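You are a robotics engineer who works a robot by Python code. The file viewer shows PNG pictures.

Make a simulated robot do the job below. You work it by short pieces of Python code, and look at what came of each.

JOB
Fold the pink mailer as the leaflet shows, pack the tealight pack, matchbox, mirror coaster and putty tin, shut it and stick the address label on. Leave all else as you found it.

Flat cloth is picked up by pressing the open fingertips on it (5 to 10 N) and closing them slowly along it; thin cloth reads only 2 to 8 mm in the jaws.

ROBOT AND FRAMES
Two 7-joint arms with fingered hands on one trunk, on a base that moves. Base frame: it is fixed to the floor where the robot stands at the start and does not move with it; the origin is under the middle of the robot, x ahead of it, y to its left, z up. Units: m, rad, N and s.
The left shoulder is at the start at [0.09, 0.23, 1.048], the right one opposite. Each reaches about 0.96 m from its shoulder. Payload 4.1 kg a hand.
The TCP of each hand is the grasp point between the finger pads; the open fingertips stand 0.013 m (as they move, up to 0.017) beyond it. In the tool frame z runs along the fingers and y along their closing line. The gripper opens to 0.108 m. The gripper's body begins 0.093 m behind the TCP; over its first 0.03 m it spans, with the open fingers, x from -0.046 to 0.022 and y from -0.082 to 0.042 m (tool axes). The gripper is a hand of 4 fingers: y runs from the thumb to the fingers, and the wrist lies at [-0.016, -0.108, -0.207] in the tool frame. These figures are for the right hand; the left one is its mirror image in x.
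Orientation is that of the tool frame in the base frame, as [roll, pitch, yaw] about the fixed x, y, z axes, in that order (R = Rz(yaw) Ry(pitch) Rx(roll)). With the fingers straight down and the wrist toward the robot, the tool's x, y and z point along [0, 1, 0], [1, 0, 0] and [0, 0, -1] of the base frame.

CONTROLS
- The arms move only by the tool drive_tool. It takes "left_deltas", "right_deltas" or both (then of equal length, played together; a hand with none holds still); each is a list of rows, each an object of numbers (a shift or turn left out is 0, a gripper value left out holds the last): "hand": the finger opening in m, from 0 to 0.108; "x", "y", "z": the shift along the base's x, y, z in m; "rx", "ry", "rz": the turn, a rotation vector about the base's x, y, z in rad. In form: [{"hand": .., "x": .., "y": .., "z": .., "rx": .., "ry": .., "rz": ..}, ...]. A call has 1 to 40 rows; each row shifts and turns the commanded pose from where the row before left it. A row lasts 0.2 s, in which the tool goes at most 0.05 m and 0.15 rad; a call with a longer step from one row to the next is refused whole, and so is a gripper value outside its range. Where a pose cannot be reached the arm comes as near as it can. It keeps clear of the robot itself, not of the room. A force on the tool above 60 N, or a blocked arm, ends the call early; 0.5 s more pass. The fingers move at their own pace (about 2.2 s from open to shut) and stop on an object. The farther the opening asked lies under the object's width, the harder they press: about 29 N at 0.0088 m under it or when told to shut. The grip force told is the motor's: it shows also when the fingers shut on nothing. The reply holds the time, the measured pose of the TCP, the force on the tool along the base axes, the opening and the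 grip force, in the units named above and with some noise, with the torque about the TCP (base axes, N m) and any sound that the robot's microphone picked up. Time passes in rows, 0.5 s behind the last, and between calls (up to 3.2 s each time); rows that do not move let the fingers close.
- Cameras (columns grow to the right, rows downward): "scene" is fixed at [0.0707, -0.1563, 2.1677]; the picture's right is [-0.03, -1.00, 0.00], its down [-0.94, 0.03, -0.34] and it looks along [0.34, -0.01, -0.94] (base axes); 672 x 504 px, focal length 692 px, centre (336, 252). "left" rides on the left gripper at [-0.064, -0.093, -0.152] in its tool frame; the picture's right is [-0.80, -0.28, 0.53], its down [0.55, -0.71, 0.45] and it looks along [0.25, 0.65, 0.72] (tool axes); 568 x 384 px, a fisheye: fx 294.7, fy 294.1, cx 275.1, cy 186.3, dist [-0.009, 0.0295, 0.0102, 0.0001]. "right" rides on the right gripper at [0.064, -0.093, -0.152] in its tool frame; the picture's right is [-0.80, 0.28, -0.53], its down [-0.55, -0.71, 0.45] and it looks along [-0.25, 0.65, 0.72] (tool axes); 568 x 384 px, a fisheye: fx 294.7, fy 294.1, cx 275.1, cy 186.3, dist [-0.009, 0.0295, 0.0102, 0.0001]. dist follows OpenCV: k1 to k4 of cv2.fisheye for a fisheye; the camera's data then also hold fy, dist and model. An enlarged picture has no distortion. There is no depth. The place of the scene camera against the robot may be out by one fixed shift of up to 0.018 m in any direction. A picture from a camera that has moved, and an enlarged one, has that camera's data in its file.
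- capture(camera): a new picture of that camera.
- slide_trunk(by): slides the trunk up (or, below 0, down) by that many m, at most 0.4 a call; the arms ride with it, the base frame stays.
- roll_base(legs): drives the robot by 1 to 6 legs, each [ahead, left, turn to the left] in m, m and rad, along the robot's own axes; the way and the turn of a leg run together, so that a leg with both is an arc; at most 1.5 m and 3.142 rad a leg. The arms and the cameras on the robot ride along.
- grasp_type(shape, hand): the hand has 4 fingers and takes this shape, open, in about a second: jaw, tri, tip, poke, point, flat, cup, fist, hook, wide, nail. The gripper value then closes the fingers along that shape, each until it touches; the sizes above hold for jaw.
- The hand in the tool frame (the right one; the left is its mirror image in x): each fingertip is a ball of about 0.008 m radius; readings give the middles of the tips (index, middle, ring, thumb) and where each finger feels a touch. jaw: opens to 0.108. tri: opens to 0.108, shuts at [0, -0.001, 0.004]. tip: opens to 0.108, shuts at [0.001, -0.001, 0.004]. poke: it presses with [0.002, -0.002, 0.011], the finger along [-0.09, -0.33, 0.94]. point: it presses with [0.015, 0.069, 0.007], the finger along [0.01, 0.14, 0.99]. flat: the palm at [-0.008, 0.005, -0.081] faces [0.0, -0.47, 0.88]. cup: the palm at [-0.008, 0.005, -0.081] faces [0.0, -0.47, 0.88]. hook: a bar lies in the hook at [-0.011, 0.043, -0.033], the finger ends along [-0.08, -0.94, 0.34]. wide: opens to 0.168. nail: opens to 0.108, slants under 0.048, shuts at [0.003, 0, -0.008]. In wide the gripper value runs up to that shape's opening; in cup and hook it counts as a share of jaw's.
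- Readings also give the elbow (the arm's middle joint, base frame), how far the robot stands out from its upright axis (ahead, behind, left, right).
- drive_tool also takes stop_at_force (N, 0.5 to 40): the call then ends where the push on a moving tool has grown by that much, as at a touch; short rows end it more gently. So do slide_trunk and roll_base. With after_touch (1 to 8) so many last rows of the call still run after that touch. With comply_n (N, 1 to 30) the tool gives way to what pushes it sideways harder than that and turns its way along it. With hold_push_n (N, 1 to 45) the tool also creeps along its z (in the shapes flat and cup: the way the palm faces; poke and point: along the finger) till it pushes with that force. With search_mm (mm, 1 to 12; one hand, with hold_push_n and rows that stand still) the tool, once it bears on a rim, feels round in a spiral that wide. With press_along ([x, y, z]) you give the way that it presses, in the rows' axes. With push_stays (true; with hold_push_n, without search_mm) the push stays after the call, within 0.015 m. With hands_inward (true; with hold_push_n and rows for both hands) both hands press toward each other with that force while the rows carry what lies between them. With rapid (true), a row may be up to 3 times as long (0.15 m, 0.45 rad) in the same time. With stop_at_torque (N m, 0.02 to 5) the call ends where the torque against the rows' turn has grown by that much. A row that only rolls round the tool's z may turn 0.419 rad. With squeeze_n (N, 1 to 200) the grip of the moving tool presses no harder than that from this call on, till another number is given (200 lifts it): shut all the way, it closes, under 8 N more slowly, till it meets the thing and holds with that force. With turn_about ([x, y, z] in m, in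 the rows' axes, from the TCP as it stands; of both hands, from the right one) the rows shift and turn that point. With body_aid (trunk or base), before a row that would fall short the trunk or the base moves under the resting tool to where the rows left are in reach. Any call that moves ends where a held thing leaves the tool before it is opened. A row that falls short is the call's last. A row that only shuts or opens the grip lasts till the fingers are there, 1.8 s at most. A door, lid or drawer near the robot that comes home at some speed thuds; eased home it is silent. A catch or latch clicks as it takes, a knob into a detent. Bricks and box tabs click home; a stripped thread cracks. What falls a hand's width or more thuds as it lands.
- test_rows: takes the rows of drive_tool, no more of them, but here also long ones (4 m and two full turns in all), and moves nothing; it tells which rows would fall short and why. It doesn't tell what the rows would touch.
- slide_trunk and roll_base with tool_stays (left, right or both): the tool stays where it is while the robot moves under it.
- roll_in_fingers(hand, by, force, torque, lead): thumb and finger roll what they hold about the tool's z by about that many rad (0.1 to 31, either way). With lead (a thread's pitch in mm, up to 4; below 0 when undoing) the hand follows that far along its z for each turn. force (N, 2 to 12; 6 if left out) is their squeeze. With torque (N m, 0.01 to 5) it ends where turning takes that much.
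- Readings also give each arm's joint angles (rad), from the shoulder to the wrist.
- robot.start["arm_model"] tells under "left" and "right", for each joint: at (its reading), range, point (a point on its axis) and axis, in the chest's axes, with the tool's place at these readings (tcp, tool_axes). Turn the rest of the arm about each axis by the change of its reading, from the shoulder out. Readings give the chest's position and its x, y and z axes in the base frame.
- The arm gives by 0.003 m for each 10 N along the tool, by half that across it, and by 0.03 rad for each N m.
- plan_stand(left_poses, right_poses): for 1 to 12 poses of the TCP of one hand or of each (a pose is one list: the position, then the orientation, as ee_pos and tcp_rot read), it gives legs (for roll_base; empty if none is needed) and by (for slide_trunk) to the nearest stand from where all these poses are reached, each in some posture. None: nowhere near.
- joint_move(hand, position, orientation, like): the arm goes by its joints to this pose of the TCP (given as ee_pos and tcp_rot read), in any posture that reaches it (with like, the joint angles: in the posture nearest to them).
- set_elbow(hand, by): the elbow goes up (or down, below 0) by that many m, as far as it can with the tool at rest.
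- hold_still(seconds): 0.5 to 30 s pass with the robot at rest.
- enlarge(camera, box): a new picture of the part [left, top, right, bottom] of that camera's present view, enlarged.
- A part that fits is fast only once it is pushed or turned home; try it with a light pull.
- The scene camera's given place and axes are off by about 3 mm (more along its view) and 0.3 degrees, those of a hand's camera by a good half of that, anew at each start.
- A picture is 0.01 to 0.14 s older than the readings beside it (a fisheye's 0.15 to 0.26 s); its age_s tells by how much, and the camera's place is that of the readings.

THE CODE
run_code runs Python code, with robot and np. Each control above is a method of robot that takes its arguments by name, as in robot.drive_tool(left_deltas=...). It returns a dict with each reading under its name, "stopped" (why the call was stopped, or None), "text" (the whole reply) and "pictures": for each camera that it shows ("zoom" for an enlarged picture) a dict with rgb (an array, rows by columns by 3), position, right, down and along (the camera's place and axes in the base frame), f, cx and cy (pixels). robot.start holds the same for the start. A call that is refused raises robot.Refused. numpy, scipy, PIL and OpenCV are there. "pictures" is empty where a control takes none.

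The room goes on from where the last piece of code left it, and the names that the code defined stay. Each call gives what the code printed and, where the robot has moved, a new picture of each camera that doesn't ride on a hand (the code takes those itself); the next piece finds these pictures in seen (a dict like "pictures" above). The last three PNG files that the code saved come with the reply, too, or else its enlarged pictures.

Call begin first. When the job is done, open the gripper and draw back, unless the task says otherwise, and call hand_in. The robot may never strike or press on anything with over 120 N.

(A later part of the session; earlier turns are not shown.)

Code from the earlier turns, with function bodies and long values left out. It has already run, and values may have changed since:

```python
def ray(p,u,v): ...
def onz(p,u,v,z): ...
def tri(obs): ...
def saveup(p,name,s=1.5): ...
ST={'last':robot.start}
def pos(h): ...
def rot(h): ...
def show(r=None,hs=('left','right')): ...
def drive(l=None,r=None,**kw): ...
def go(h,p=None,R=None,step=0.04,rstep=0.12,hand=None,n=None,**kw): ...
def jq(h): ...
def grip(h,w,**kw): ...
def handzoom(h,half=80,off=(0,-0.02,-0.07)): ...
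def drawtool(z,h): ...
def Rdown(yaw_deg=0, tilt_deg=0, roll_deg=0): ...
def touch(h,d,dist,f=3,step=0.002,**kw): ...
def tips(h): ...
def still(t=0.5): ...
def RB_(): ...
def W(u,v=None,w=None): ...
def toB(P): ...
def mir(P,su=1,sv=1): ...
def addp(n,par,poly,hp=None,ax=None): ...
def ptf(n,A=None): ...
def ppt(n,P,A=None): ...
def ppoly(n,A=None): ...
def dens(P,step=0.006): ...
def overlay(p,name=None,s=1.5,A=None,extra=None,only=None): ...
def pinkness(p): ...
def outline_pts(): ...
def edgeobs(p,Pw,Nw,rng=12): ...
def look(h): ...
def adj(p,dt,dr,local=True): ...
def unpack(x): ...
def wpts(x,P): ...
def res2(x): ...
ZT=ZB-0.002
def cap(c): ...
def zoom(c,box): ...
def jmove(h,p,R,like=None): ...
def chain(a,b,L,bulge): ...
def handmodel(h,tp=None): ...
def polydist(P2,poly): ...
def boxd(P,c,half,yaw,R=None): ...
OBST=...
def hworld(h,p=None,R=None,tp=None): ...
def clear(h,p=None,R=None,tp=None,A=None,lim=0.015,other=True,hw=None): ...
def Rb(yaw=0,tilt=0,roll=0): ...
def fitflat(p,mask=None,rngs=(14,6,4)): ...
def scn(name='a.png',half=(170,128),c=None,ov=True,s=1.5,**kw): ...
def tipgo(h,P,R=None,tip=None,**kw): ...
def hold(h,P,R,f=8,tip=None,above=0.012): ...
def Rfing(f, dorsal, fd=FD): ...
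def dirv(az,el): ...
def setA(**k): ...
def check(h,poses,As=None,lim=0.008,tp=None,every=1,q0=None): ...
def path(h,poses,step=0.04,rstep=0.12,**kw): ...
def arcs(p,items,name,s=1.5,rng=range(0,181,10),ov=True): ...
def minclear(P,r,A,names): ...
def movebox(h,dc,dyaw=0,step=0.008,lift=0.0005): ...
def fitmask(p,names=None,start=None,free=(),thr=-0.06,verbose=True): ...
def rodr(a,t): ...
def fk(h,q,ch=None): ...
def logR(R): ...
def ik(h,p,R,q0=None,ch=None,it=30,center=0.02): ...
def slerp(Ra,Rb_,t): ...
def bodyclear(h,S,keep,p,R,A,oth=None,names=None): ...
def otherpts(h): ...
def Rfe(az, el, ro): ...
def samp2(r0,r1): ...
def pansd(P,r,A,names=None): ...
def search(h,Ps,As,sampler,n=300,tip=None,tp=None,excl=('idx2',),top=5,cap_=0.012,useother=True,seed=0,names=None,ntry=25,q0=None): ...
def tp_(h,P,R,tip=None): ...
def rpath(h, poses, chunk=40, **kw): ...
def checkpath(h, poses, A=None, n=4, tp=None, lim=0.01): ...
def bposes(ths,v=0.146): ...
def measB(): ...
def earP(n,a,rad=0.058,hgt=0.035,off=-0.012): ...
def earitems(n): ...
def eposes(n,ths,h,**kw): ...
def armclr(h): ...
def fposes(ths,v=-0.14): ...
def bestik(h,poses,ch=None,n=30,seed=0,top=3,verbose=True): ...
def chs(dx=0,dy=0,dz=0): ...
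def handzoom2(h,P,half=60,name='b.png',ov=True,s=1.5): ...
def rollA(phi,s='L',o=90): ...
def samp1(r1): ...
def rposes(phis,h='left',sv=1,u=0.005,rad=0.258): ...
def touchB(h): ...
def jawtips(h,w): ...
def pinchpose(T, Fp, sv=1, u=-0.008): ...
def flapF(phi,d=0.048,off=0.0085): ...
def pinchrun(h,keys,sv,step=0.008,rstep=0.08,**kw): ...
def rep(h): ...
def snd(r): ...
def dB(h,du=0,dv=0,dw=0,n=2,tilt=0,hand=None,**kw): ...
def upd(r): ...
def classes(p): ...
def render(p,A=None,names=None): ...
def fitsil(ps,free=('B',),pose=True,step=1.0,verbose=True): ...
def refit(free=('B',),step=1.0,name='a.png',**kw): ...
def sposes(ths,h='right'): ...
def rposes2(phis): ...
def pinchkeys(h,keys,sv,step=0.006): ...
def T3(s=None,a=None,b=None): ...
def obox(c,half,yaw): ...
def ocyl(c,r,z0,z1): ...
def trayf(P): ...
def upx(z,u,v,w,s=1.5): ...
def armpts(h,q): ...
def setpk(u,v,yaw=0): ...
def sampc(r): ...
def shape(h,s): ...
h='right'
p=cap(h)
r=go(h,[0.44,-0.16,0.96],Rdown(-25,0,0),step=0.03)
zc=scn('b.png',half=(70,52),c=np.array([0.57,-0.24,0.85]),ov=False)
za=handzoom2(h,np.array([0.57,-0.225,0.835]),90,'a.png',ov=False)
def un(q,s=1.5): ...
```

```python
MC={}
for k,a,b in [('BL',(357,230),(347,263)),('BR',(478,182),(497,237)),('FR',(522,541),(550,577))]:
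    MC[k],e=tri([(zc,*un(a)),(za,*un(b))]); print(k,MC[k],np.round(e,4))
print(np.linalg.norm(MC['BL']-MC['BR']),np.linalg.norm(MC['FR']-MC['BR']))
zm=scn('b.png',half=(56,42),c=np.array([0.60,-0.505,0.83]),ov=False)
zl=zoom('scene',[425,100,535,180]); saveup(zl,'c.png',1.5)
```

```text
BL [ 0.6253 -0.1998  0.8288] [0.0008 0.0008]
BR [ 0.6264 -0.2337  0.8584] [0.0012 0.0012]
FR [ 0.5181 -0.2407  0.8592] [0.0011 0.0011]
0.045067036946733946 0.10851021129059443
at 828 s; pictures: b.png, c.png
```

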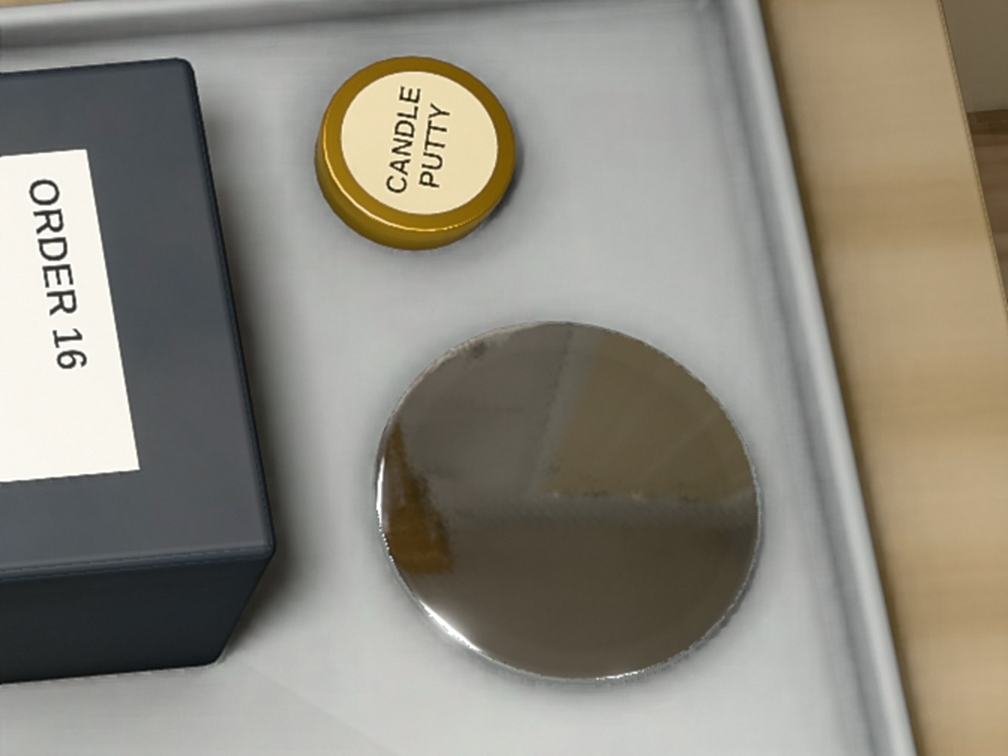

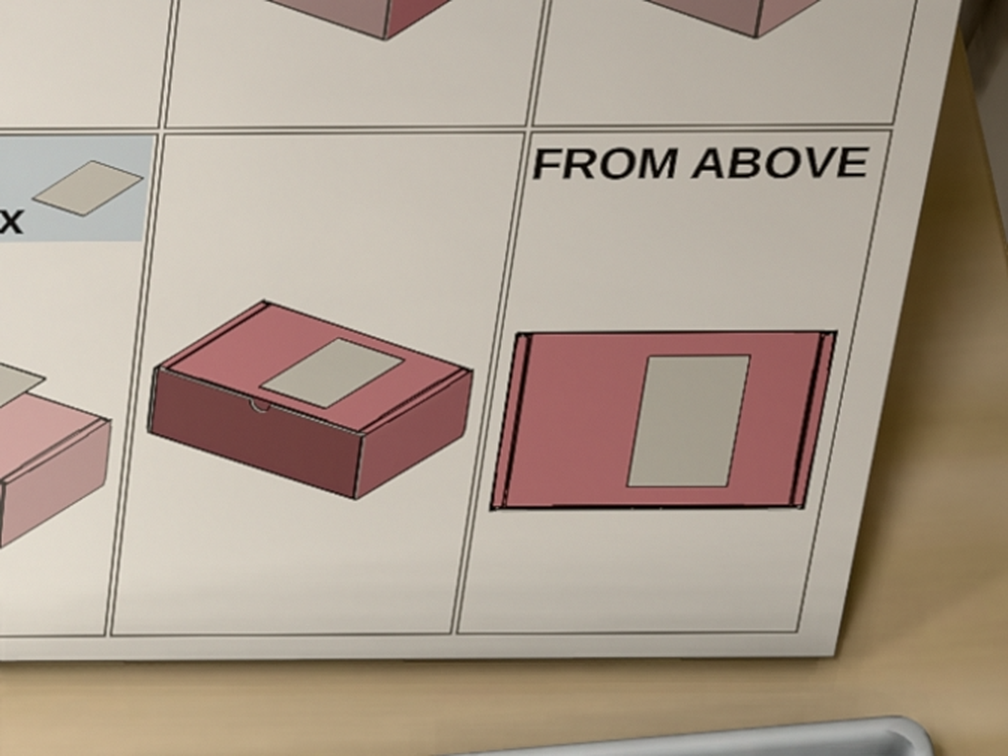

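```python
h='right'
r=go(h,[0.44,-0.16,0.97],Rdown(0,0,0))
NT={}
shape(h,'nail')
for w in (0.100,0.088,0.06,0.052,0.048,0.042,0.03):
    grip(h,w,squeeze_n=200); r=still(0.6); NT[w]=np.array(r['right_fingertips']); print(w,r['right_grip_width'],NT[w].tolist())
    if w in (0.088,0.048):
        z=zoom(h,[180,90,400,384-10]); saveup(z,'a.png' if w>0.05 else 'b.png',1.2)
```

```text
0.1 0.1021 [[-0.0002, 0.057, 0.0041], [-0.0095, -0.0045, -0.0505], [-0.0268, -0.0072, -0.0599], [-0.0073, -0.0574, 0.0026]]
0.088 0.0845 [[-0.0004, 0.0515, 0.0035], [-0.0095, -0.0035, -0.0516], [-0.0276, -0.006, -0.0599], [-0.0059, -0.0521, 0.0023]]
0.06 0.06 [[0.0003, 0.0373, -0.0011], [-0.009, -0.004, -0.0505], [-0.0265, -0.0077, -0.0597], [-0.003, -0.0383, -0.0025]]
0.052 0.0519 [[0.0007, 0.0333, -0.0062], [-0.009, -0.004, -0.0505], [-0.0266, -0.0068, -0.0604], [-0.0023, -0.0341, -0.0067]]
0.048 0.0463 [[0.0007, 0.0316, -0.0076], [-0.0106, -0.0035, -0.0518], [-0.0271, -0.0082, -0.0593], [-0.0021, -0.032, -0.0091]]
0.042 0.0412 [[0.0019, 0.0275, -0.0063], [-0.0101, -0.0044, -0.0512], [-0.0271, -0.0082, -0.0593], [-0.0015, -0.029, -0.009]]
0.03 0.0304 [[0.0006, 0.0233, -0.0074], [-0.0101, -0.0044, -0.0512], [-0.0271, -0.0082, -0.0593], [-0.0001, -0.0235, -0.0083]]
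at 842 s; pictures: scene, a.png, b.png
```

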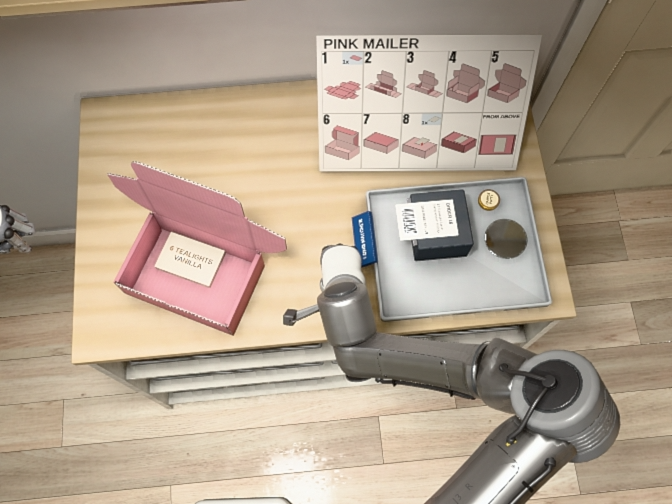

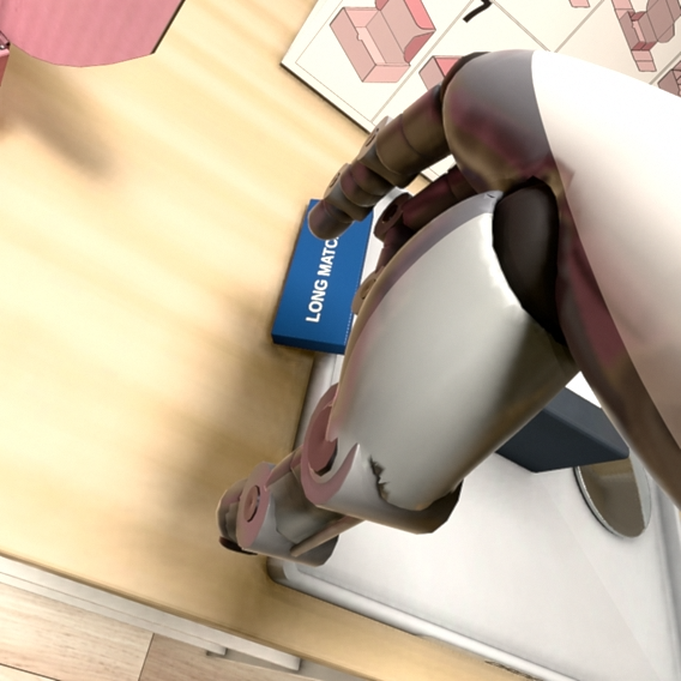

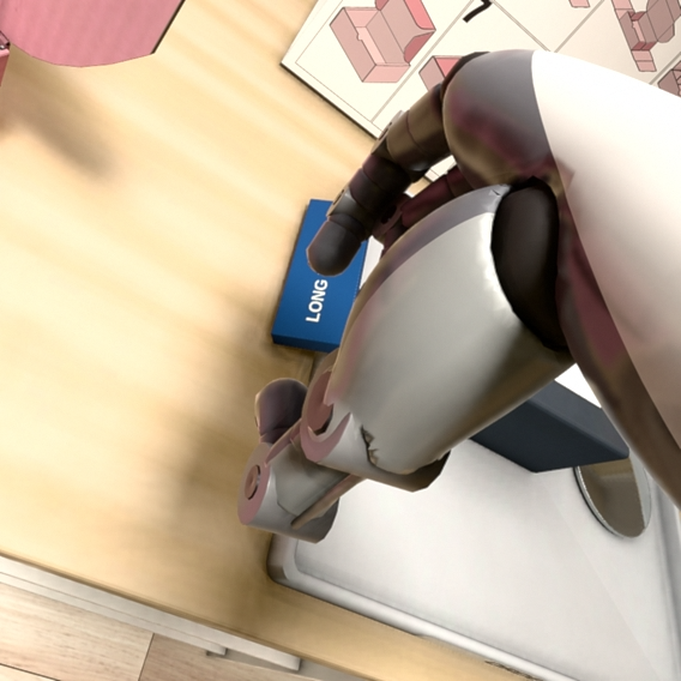

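```python
shape(h,'poke'); print(ST['last']['right_fingertips'])
yawm=np.arctan2(MC['BR'][1]-MC['FR'][1],MC['BR'][0]-MC['FR'][0]); ex=np.array([np.cos(yawm),np.sin(yawm),0]); ey=np.array([-ex[1],ex[0],0]); ez=np.array([0,0,1.])
Tm=(MC['BR']+MC['FR'])/2; th0=np.radians(41)
def sec(th,s,t): # from rim edge: (left,z)
    y0=0.0174/np.tan(th); return np.array([y0-s*np.cos(th)+t*np.sin(th),ZT+s*np.sin(th)+t*np.cos(th)])
rim=Tm-ey*sec(th0,0.044,0.0115)[0]; rim[2]=0; print(rim,sec(th0,0.044,0.0115))
def ball(th,ds=0.0,t=0.009): a=sec(np.radians(th),0.044+0.0068+ds,t); return rim+ey*a[0]+ez*a[1]
Ps=[ball(41,0.008)+ez*0.02,ball(41,0.006)]+[ball(t) for t in (41,37,33,30,27,25,23.3)]+[ball(23.3)+ey*0.005]
print(np.array(Ps))
def sampw(r):
    def s(rs):
        a=np.array([rs.uniform(*b) for b in r]); R=Rdown(*a); return a,(lambda t:R)
    return s
o=search(h,[Ps[0],Ps[2],Ps[-1]],[None]*3,sampw([(-50,60),(-20,25),(-25,10)]),n=300,top=6,cap_=0.02)
for oo in o[:3]: print(np.round(oo[5]),[clear(h,*tp_(h,P,oo[6](0)),lim=0.025) for P in (Ps[2],Ps[-1])])
```

```text
[[0.003, -0.0016, 0.0036], [-0.0102, -0.0035, -0.0503], [-0.0279, -0.0077, -0.06], [0.0064, -0.0029, -0.0454]]
[ 0.5719 -0.2316  0.    ] [-0.0056  0.8581]
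[[ 0.5731 -0.25    0.8859]
 [ 0.573  -0.2485  0.8646]
 [ 0.5727 -0.244   0.8607]
 [ 0.5726 -0.2436  0.8583]
 [ 0.5726 -0.2425  0.8558]
 [ 0.5725 -0.2409  0.8538]
 [ 0.5723 -0.2386  0.8517]
 [ 0.5722 -0.2365  0.8502]
 [ 0.572  -0.2343  0.8489]
 [ 0.5717 -0.2293  0.8489]]
clear 0.020 margin 0.80 arm 0.087 True [ 57. -20. -19.] [ 1.34  0.97 -1.77  1.42  1.33 -0.64 -0.11]
clear 0.020 margin 0.81 arm 0.087 True [ 51. -18. -19.] [ 1.32  0.97 -1.76  1.43  1.25 -0.64  0.03]
clear 0.020 margin 0.73 arm 0.111 True [ 57. -14. -22.] [ 1.34  1.02 -1.84  1.49  1.19 -0.47  0.01]
clear 0.020 margin 0.81 arm 0.096 True [ 46. -15. -18.] [ 1.31  0.99 -1.76  1.44  1.23 -0.6   0.13]
clear 0.020 margin 0.83 arm 0.088 True [ 40. -15. -20.] [ 1.29  0.98 -1.73  1.46  1.09 -0.68  0.32]
clear 0.020 margin 0.71 arm 0.134 True [ 43.  -3. -17.] [ 1.3   1.07 -1.86  1.5   0.99 -0.33  0.4 ]
[ 57. -20. -19.] [{'tray': (14, 'idx2')}, {'tray': (5, 'idx2'), 'table': (21, 'idx2')}]
[ 51. -18. -19.] [{'tray': (14, 'idx2')}, {'tray': (5, 'idx2'), 'table': (20, 'idx2')}]
[ 57. -14. -22.] [{'tray': (14, 'idx2')}, {'tray': (5, 'idx2'), 'table': (20, 'idx2')}]
at 845 s; pictures: scene
```

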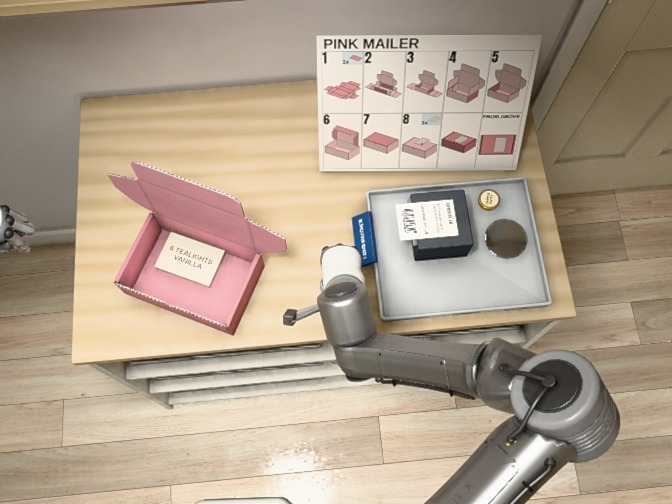

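```python
Rq=Rdown(40,0,-5); tq=np.array([0.003,-0.001,0.0036])
print([clear(h,*tp_(h,P,Rq,tq),lim=0.025) for P in (Ps[0],Ps[2],Ps[-1])])
ap=[tp_(h,Ps[0]+[-0.02,0.02,0.05],Rq,tq),tp_(h,Ps[0],Rq,tq),tp_(h,Ps[1],Rq,tq)]
if checkpath(h,ap,lim=0.025):
    r=path(h,ap[:2],step=0.03); r=path(h,ap[2:],step=0.008,stop_at_force=4); r=still(0.5); print(tips(h)[0]-Ps[1])
    z=handzoom2(h,Ps[2],70,'a.png',ov=False)
    r=path(h,[tp_(h,P,Rq,tq) for P in Ps[2:]],step=0.002,stop_at_force=4); show(r,[h]); print(tips(h)[0])
    z=handzoom2(h,Ps[2],70,'b.png',ov=False)
```

```text
[{}, {'tray': (14, 'idx2'), 'label': (17, 'ring1')}, {'tray': (6, 'idx2'), 'table': (20, 'idx2')}]
path right {'tray': (18, 'idx2', 2), 'label': (15, 'ring1', 2)} margin 0.44 arm 0.135  
[-0.0014 -0.      0.0014]
t 852.8 stopped: None
  right p [0.5734, -0.2305, 0.8529] rpy [3.139, 0.088, 2.266] F [-0.4, 0.1, -0.4] w 0.0002 gf 0.2
[ 0.5705 -0.2295  0.849 ]
at 853 s; pictures: scene, a.png, b.png
```

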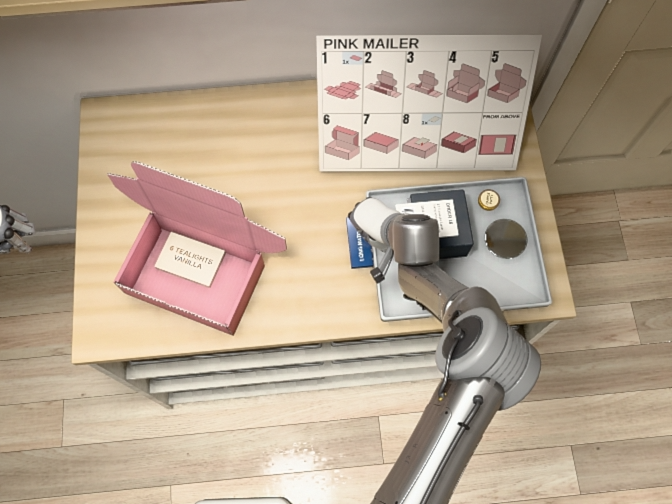

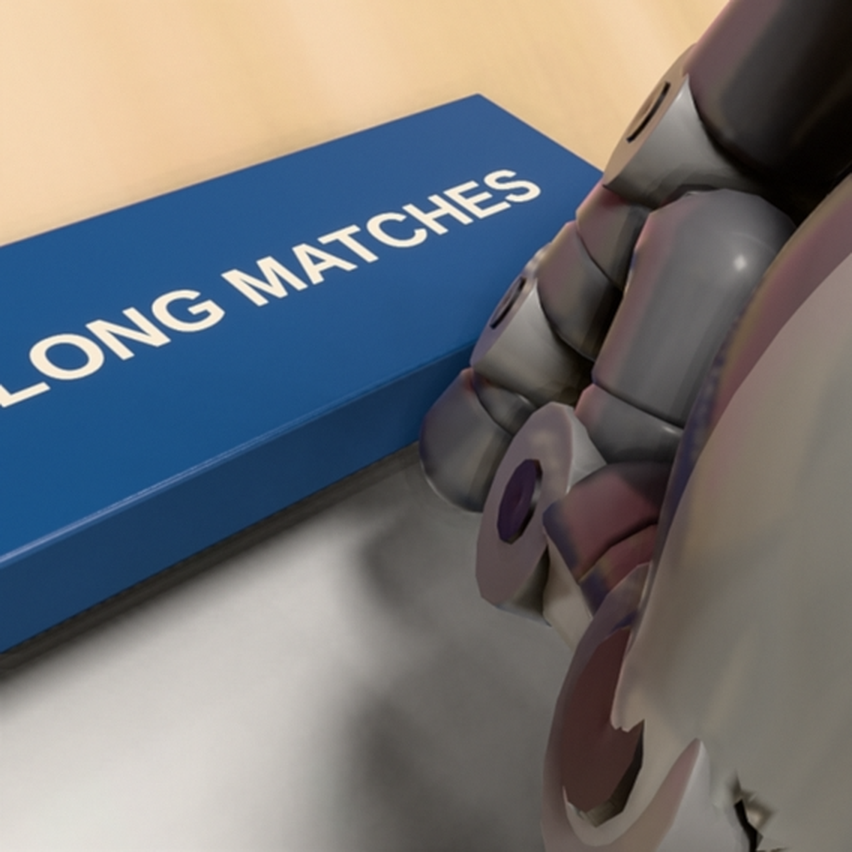

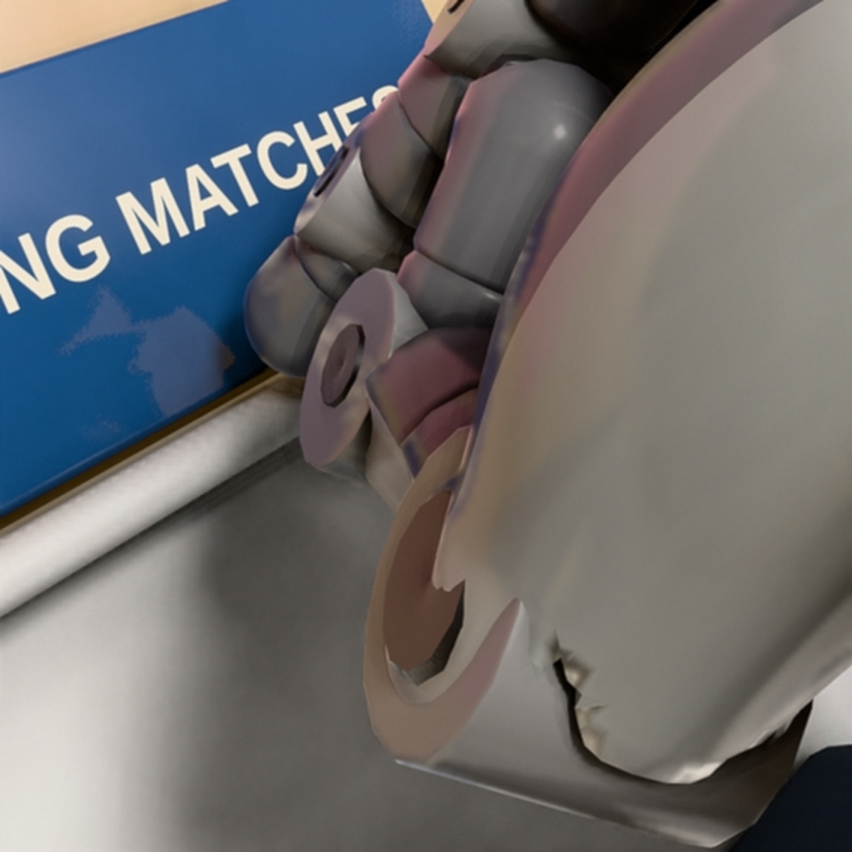

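```python
Pt=rim+ey*0.036+ez*(ZT+0.0115+0.0095)
r=tipgo(h,Pt+ez*0.008,Rq,tq,step=0.01); r=touch(h,[0,0,-1],0.014,f=2,step=0.001); show(r,[h]); print(tips(h)[0])
d=ey*0.06/12
r=drive(r=[{'x':0}]*2+[dict(x=d[0],y=d[1])]*12,hold_push_n=2.5,press_along=[0,0,-1]); show(r,[h])
r=go(h,pos(h)+[0,0,0.05],step=0.02)
r=go(h,[0.42,-0.2,0.96],Rdown(60,0,0),step=0.03)
zc=scn('b.png',half=(70,52),c=np.array([0.57,-0.16,0.83]),ov=False)
```

```text
t 856.4 stopped: stopped in row 9 (right hand): the force on the tool changed by as much as was asked; the commanded pose now lies on the row's line, as far along as the tool got
  right p [0.5725, -0.197, 0.845] rpy [3.141, 0.094, 2.269] F [-0.9, -0.3, 0.4] w 0.0002 gf 0.1
  > right_touch: [[0.0051, 0.0042, 0.0123], -, -, -]
[ 0.5722 -0.1962  0.8419]
t 859.7 stopped: None
  right p [0.5688, -0.1376, 0.8342] rpy [3.141, 0.094, 2.269] F [-0.8, -0.8, 0.4] w 0.0002 gf 0.1
at 863 s; pictures: scene, b.png
```

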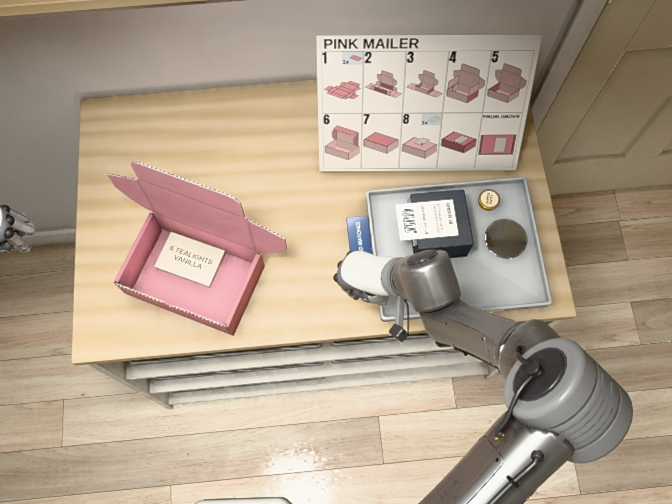

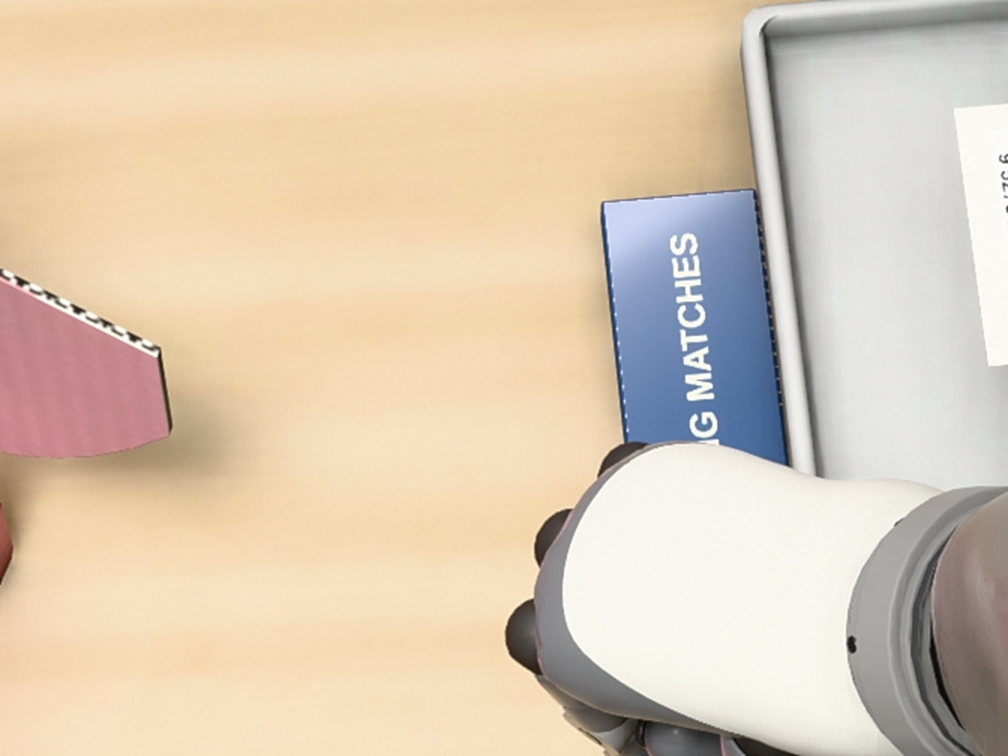

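```python
a=onz(zc,*un((603,202)),ZT+0.0115); b=onz(zc,*un((755,190)),ZT+0.0115); c2=onz(zc,*un((624,442)),ZT+0.0115); print(a,b,np.linalg.norm(a-b))
yawm=np.arctan2(a[1]-c2[1],a[0]-c2[0]); ex=np.array([np.cos(yawm),np.sin(yawm),0]); ey=np.array([-ex[1],ex[0],0]); print(np.degrees(yawm))
mcen=(a+b)/2-ex*0.0545; mcen[2]=ZT+0.0057; print(mcen)
OBST['mat']=obox(mcen,[0.0545,0.022,0.0057],yawm)
Rm=Rdown(np.degrees(yawm),0.9,0); pm=mcen+ey*0.016; pm[2]=ZT+0.0115
r=go(h,pm+[-0.03,0,0.11],Rm); shape(h,'wide'); grip(h,0.122); r=still(0.6); print(clear(h,pm,Rm,lim=0.02))
r=go(h,pm+[0,0,0.03],Rm,step=0.02); r=go(h,pm+[0,0,0.001],Rm,step=0.005,stop_at_force=4); r=still(0.6); show(r,[h]); print(pos(h)-pm,tips(h))
p=cap(h); mc=np.array([mcen+ex*a_*0.0545+ey*b_*0.022+ez*c_*0.0057 for a_ in(-1,1) for b_ in(-1,1) for c_ in(-1,1)]); overlay(p,'a.png',2,extra=np.r_[mc,tips(h)],only=['base'])
```

```text
[ 0.6246 -0.1891  0.8321] [ 0.6271 -0.233   0.8321] 0.04400629171882859
2.7646363541368815
[ 0.5714 -0.2137  0.8263]
{'tray': (6, 'ring2'), 'table': (3, 'th2'), 'mat': (5, 'th2')}
t 872.9 stopped: None
  right p [0.5689, -0.1994, 0.8347] rpy [3.119, 0.003, 1.623] F [-1.1, -0.5, -0.8] w 0.1208 gf 0.0
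[-0.0018 -0.0017  0.0026] [[ 0.6366 -0.1872  0.8361]
 [ 0.6382 -0.2054  0.8352]
 [ 0.6395 -0.2223  0.8404]
 [ 0.5017 -0.2113  0.834 ]]
at 873 s; pictures: scene, a.png
```

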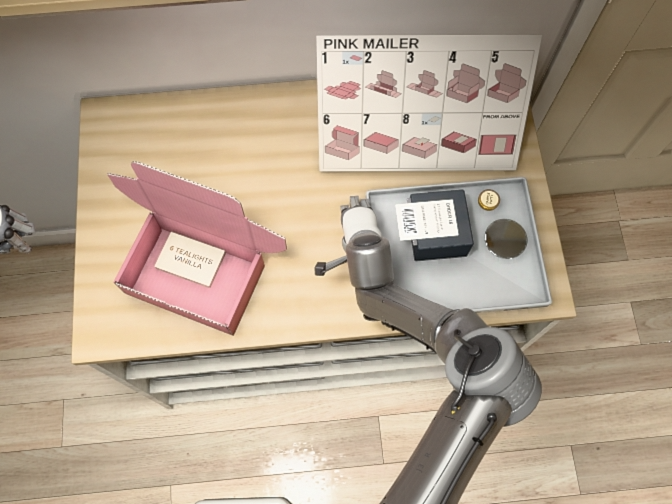

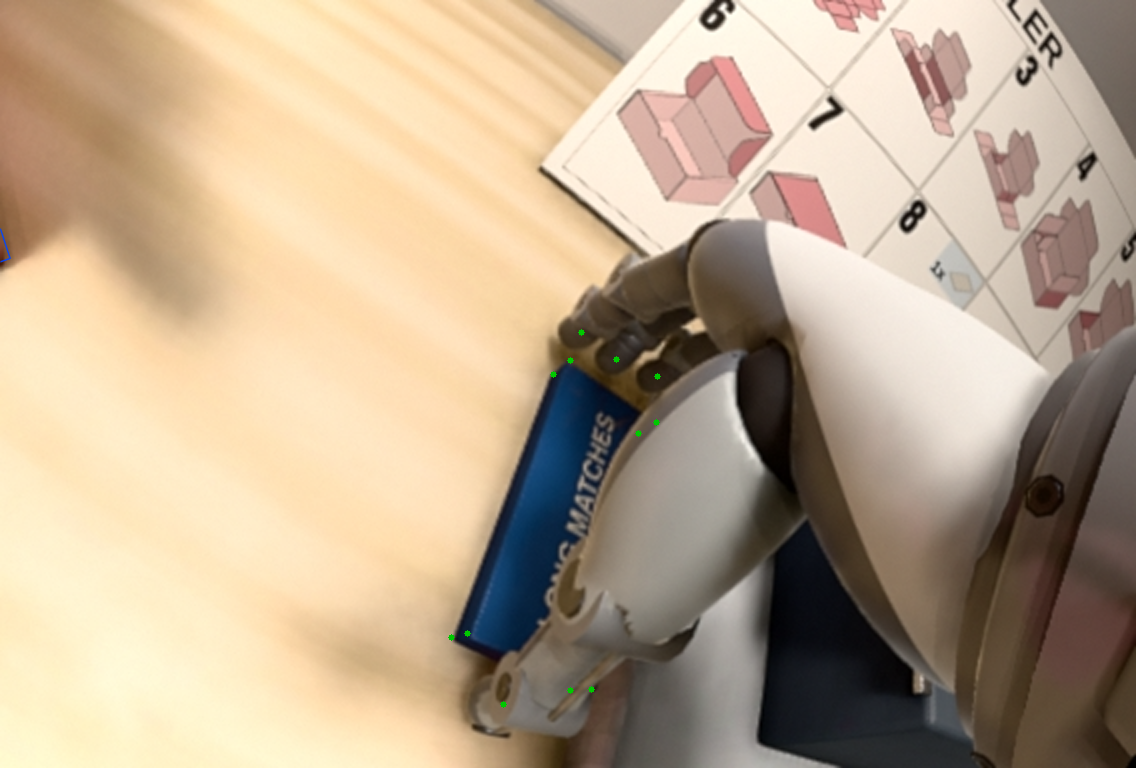

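```python
r=drive(r=[dict(x=0.0018,y=0.0012,z=-0.0015)]); r=grip(h,0.114); r=touch(h,[0,0,-1],0.004,f=1.5,step=0.001); r=still(0.5); print(r['right_mean force'],tips(h)[:,2])
r=drive(r=[dict(z=0.0008)]); r=grip(h,0.098,squeeze_n=4); r=still(0.6); show(r,[h]); print(r['right_mean force'])
p0=pos(h).copy()
r=drive(r=[dict(y=0.005)]*4+[dict(x=-0.004,y=0.006)]*10); show(r,[h])
r=grip(h,0.12); d=pos(h)-p0; r=drive(r=[dict(z=0.01)]*3+[dict(z=0.03)]*2)
r=go(h,[0.42,-0.22,0.96],Rdown(45,0,0),step=0.03); shape(h,'nail'); grip(h,0.052,squeeze_n=200)
zc=scn('b.png',half=(70,52),c=np.array([0.53,-0.14,0.83]),ov=False); print(d)
```

```text
[0.1, 0.05, 2.1] [0.8305 0.831  0.8362 0.8309]
t 878.7 stopped: None
  right p [0.571, -0.199, 0.8355] rpy [3.122, 0.002, 1.625] F [-0.3, 0.9, 1.9] w 0.1021 gf 3.9
  > right_touch: [[0.0035, 0.0546, 0.0028], [-0.0096, 0.0552, 0.0036], -, [-0.0071, -0.0546, 0.0001]]
[-0.34, 0.91, 1.51]
t 881.8 stopped: None
  right p [0.5313, -0.1177, 0.8334] rpy [3.122, 0.004, 1.623] F [1.1, -0.7, 2.5] w 0.1037 gf 3.9
  > right_touch: [[0.0034, 0.0559, 0.0029], [-0.0087, 0.056, 0.0033], -, [-0.0079, -0.0523, -0.0002]]
[-0.0393  0.0799 -0.0024]
at 892 s; pictures: scene, b.png
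```

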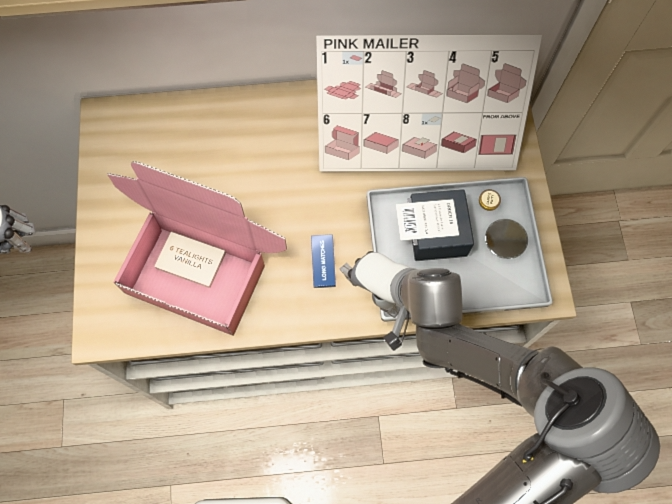

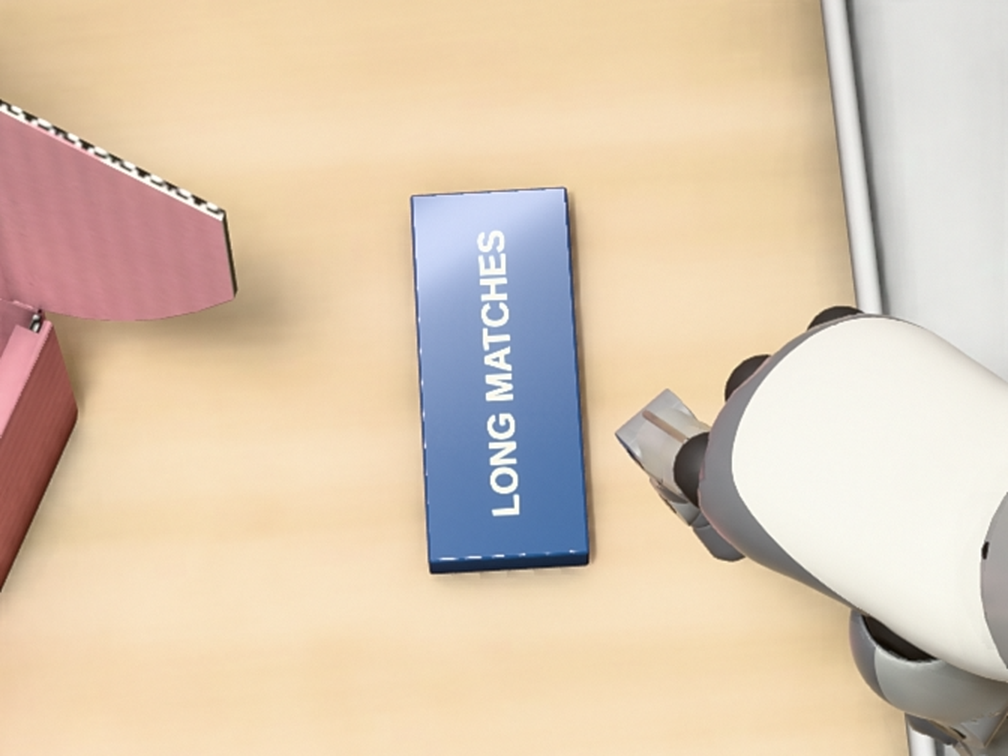

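```python
Cq=np.array([onz(zc,*un(q),ZT+0.0118) for q in [(411,196),(566,188),(588,550),(429,559)]]); mcen=Cq.mean(0); mcen[2]=ZT+0.0059
dd=Cq[0]+Cq[1]-Cq[2]-Cq[3]; yawm=np.arctan2(dd[1],dd[0]); ex=np.array([np.cos(yawm),np.sin(yawm),0]); ey=np.array([-ex[1],ex[0],0]); print(mcen,np.degrees(yawm),np.linalg.norm(dd)/2)
OBST['mat']=obox(mcen,[0.0545,0.022,0.0059],yawm)
def settle(h,p,R,n=2,**kw):
    # go, then correct the remaining error of the measured pose
    r=go(h,p,R,**kw)
    for k in range(n):
        r=still(0.5); e=np.array(p)-pos(h)
        if np.abs(e).max()<0.0008: break
        r=drive(**{h[0]:[dict(x=e[0],y=e[1],z=e[2])]})
    return r
Rg=Rdown(np.degrees(yawm)+90,0,0); pg=mcen.copy(); pg[2]=ZT+0.022
ap=[(pg+[0,0,0.06],Rg),(pg,Rg)]
if checkpath(h,ap,lim=0.02):
    r=path(h,ap[:1],step=0.03); r=settle(h,pg,Rg,step=0.015); r=still(0.5); print(pos(h)-pg,r['right_grip_width'],tips(h)[[0,3]])
    p=cap(h); mc=np.array([mcen+ex*a_*0.0545+ey*b_*0.022+ez*c_*0.0059 for a_ in(-1,1) for b_ in(-1,1) for c_ in(-1,1)]); overlay(p,'a.png',2,extra=np.r_[mc,tips(h)[[0,3]]],only=['base'])
```

```text
[ 0.5326 -0.1384  0.8265] 1.784670306605819 0.1082663289285063
path right {'wR': (10, 'idx0', 0), 'table': (19, 'idx2', 1), 'mat': (11, 'idx2', 1)} margin 0.08 arm 0.072  
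[ 0.0003  0.0003 -0.0001] 0.0523 [[ 0.5316 -0.1038  0.8472]
 [ 0.5364 -0.1735  0.8492]]
at 899 s; pictures: scene, a.png
```

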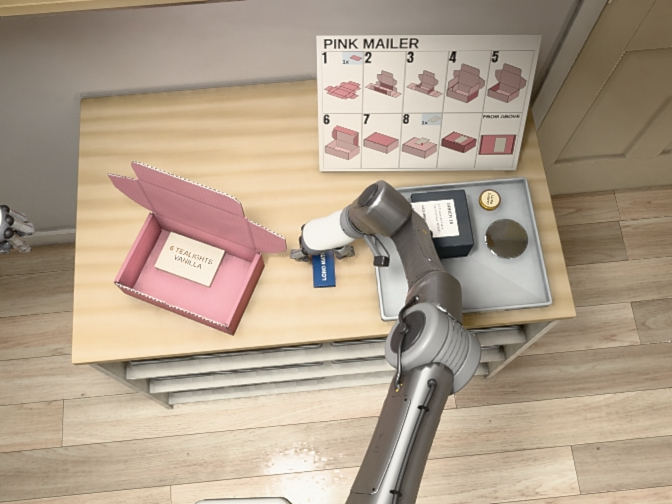

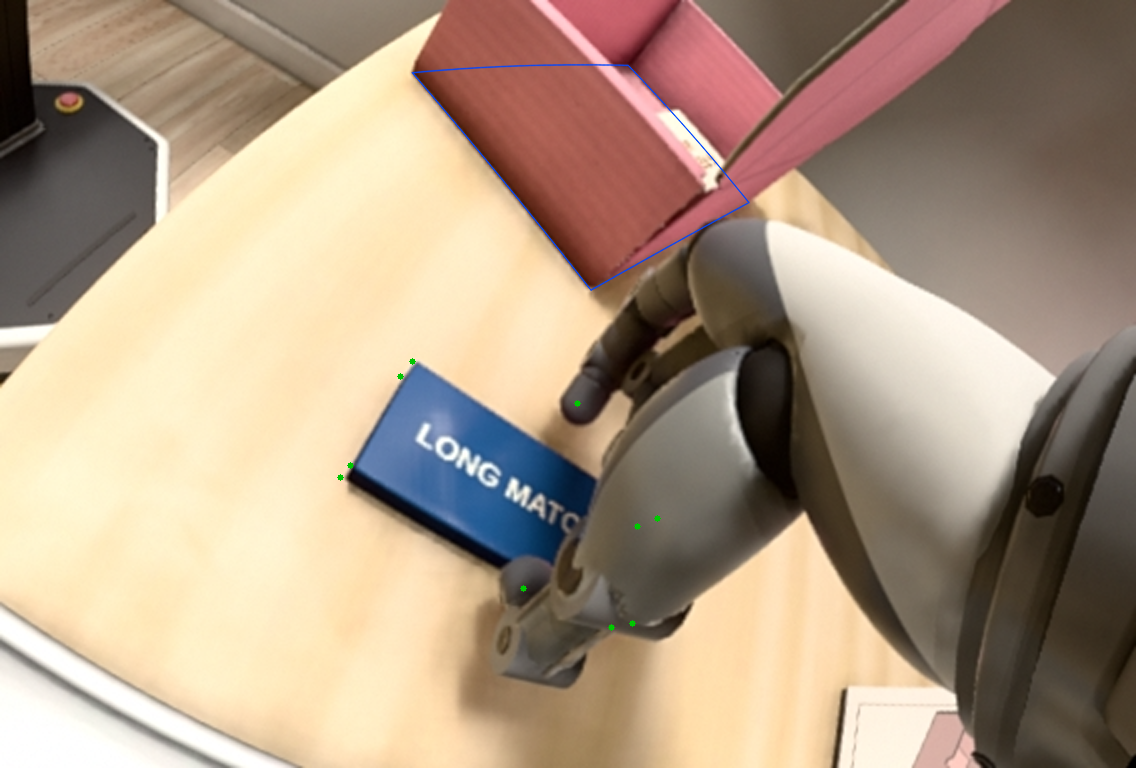

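```python
Rg=Rdown(np.degrees(yawm)+88,1.3,0)
r=go(h,[0.5322,-0.1382,ZT+0.010],Rg,step=0.004,stop_at_force=3); r=touch(h,[0,0,-1],0.012,f=2,step=0.001); r=still(0.5); show(r,[h]); print(tips(h)[[0,3]])
r=drive(r=[{'hand':0.0}]+[{'x':0}]*5,squeeze_n=8,hold_push_n=3,press_along=[0,0,-1]); show(r,[h]); print(tips(h)[[0,3]]); pg=pos(h).copy()
r=drive(r=[{'z':0.004}]*3); show(r,[h]); t0=tips(h)[[0,3]]
z1=zoom(h,[150,160,330,340]); saveup(z1,'a.png',1.0)
r=still(8); show(r,[h]); z2=zoom(h,[150,160,330,340]); saveup(z2,'b.png',1.0)
```

```text
t 903.2 stopped: None
  right p [0.5325, -0.1386, 0.8252] rpy [3.124, 0.001, 3.139] F [-0.1, -0.9, 2.0] w 0.053 gf 0.0
  > right_touch: [-, -, -, [0.0021, -0.0325, 0.004]]
[[ 0.5325 -0.1044  0.8304]
 [ 0.5342 -0.1726  0.8317]]
t 905.5 stopped: None
  right p [0.5332, -0.1386, 0.8203] rpy [3.122, 0.001, 3.139] F [1.1, 0.6, 3.2] w 0.0402 gf 8.1
  > right_touch: [[0.0014, 0.0204, -0.0085], -, -, [-0.0011, -0.0254, -0.0083]]
[[ 0.5322 -0.114   0.8288]
 [ 0.5341 -0.1686  0.8289]]
t 906.8 stopped: None
  right p [0.5321, -0.1377, 0.8307] rpy [3.122, 0.001, 3.139] F [0.0, -0.8, -0.4] w 0.0399 gf 8.2
  > right_touch: [[0.0009, 0.0208, -0.0073], -, -, [-0.0014, -0.0241, -0.0089]]
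t 914.8 stopped: None
  right p [0.5318, -0.1372, 0.8311] rpy [3.122, 0.001, 3.139] F [0.5, 0.9, -0.3] w 0.0396 gf 7.6
  > right_touch: [[0.0015, 0.0197, -0.0085], -, -, [-0.0008, -0.0249, -0.0087]]
at 915 s; pictures: scene, a.png, b.png
```

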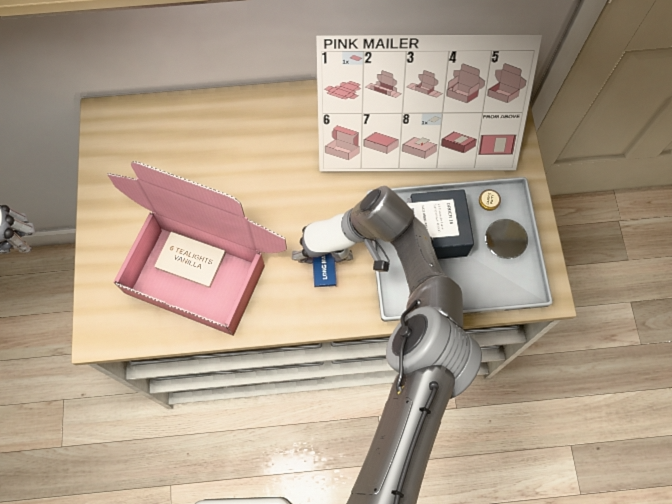

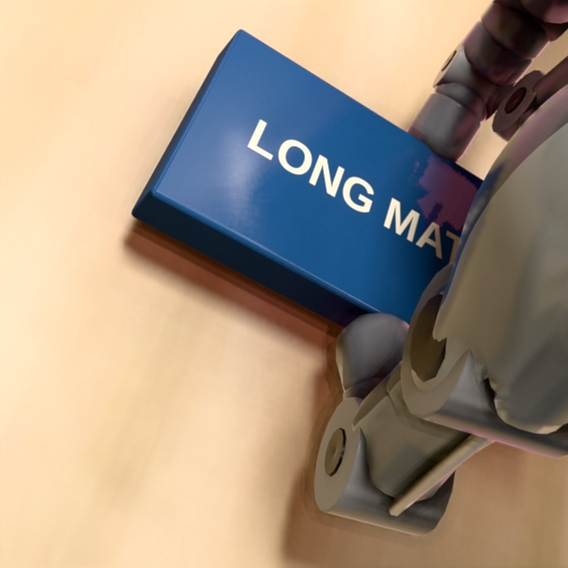

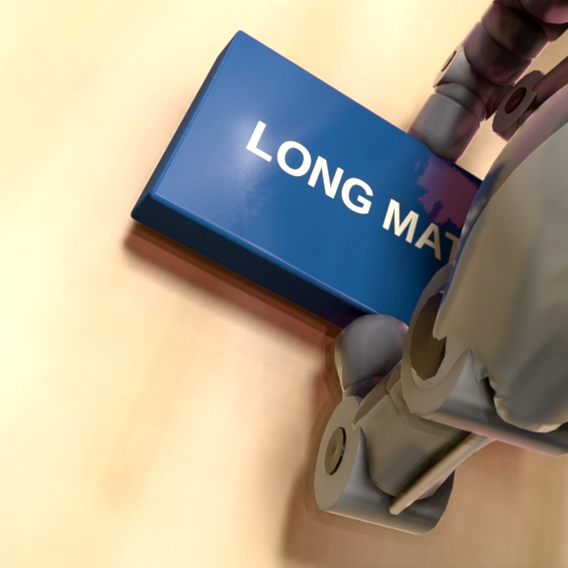

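```python
def onplane(p,uv,n,d0):
    o,d=ray(p,*uv); return o+d*(d0-n@o)/(n@d)
def intool(h,P): return (np.array(P)-pos(h))@rot(h)
R_=rot(h)
for nm_,q,xx in [('thDIP',(336,450),0.008),('thMCP',(424,335),0.012),('idxDIP',(450,62),0.009)]:
    print(nm_,intool(h,onplane(z2,q,R_[:,0],R_[:,0]@pos(h)+xx)))
for nm_,q,zz in [('mFL',(240,31),-0.0118),('mFR',(153,192),-0.0118),('mFRb',(132,214),0.0)]:
    print(nm_,intool(h,onplane(z2,q,R_[:,2],R_[:,2]@pos(h)+zz)))
print(ST['last']['right_fingertips'],jq(h))
OBST.pop('mat',None)
Rp=Rb(-2,1.3,0); pp=W(-0.0135,0.022,0.017)
print(clear(h,pp,Rp,lim=0.03))
P1=[(np.array([0.50,-0.145,0.85]),Rdown(80,1.3,0)),(np.array([0.42,-0.13,0.90]),Rdown(40,1.3,0)),(W(-0.06,-0.17,0.11),Rb(15,1.3,0)),(W(-0.03,-0.06,0.11),Rp),(W(-0.0135,0.022,0.10),Rp)]
checkpath(h,P1+[(pp,Rp)],lim=0.025)
```

```text
thDIP [ 0.008  -0.0546 -0.0255]
thMCP [ 0.012  -0.0425 -0.0509]
idxDIP [ 0.009   0.0384 -0.019 ]
mFL [ 0.0547  0.0164 -0.0118]
mFR [ 0.0528 -0.0258 -0.0118]
mFRb [ 0.053  -0.0262 -0.    ]
[[0.0011, 0.0248, -0.008], [-0.0088, -0.003, -0.064], [-0.0263, -0.0037, -0.0704], [-0.0012, -0.0315, -0.0093]] [ 1.304  0.716 -2.19   0.801  0.035  0.958  1.094]
{'table': (20, 'idx2'), 'tea': (2, 'idx2'), 'base': (18, 'idx2'), 'F': (-10, 'th0')}
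path right {'F': (-10, 'th0', 5), 'tea': (2, 'idx2', 5), 'table': (20, 'idx2', 5), 'base': (18, 'idx2', 5)} margin 0.26 arm 0.091
at 915 s; pictures: none, as the robot has not moved
```

```python
Rp=Rb(-2,-7,0); mct=np.array([0,-0.003,0.0])
pp=W(-0.013,0.022,0.0205)-Rp@mct; print(toB(pp),clear(h,pp,Rp,lim=0.02))
for nm_,q in [('thDIP',[0,-0.0546,-0.0255]),('th',[0,-0.0315,-0.009]),('idx',[0,0.025,-0.008])]: print(nm_,toB(pp+Rp@np.array(q)))
P1=[(np.array([0.50,-0.145,0.85]),Rdown(80,1.3,0)),(np.array([0.42,-0.13,0.90]),Rdown(40,1.3,0)),(W(-0.06,-0.17,0.11),Rb(15,1.3,0)),(W(-0.03,-0.06,0.11),Rb(0,0,0)),(pp+[0,0,0.08],Rp)]
if checkpath(h,P1,lim=0.025):
    r=path(h,P1,step=0.02,rstep=0.08); show(r,[h]); print(armclr(h))
    p=cap(h); overlay(p,'a.png',2,only=['base','F'])
```

```text
[-0.01    0.0219  0.0201] {'table': (19, 'idx2'), 'tea': (1, 'idx2'), 'base': (17, 'idx2'), 'F': (8, 'th1')}
thDIP [-0.0611  0.0237  0.0521]
th [-0.0402  0.0229  0.0329]
idx [0.0157 0.021  0.025 ]
path right {'lid': (25, 'idx0', 4)} margin 0.26 arm 0.091  
t 922.9 stopped: None
  right p [0.5016, 0.1443, 0.9221] rpy [-3.016, -0.002, 1.139] F [0.4, 0.1, 0.3] w 0.0395 gf 8.3
  > right_touch: [[0.0008, 0.0208, -0.0081], -, -, [-0.0002, -0.0238, -0.0094]]
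('box', 0.132)
at 923 s; pictures: scene, a.png
```

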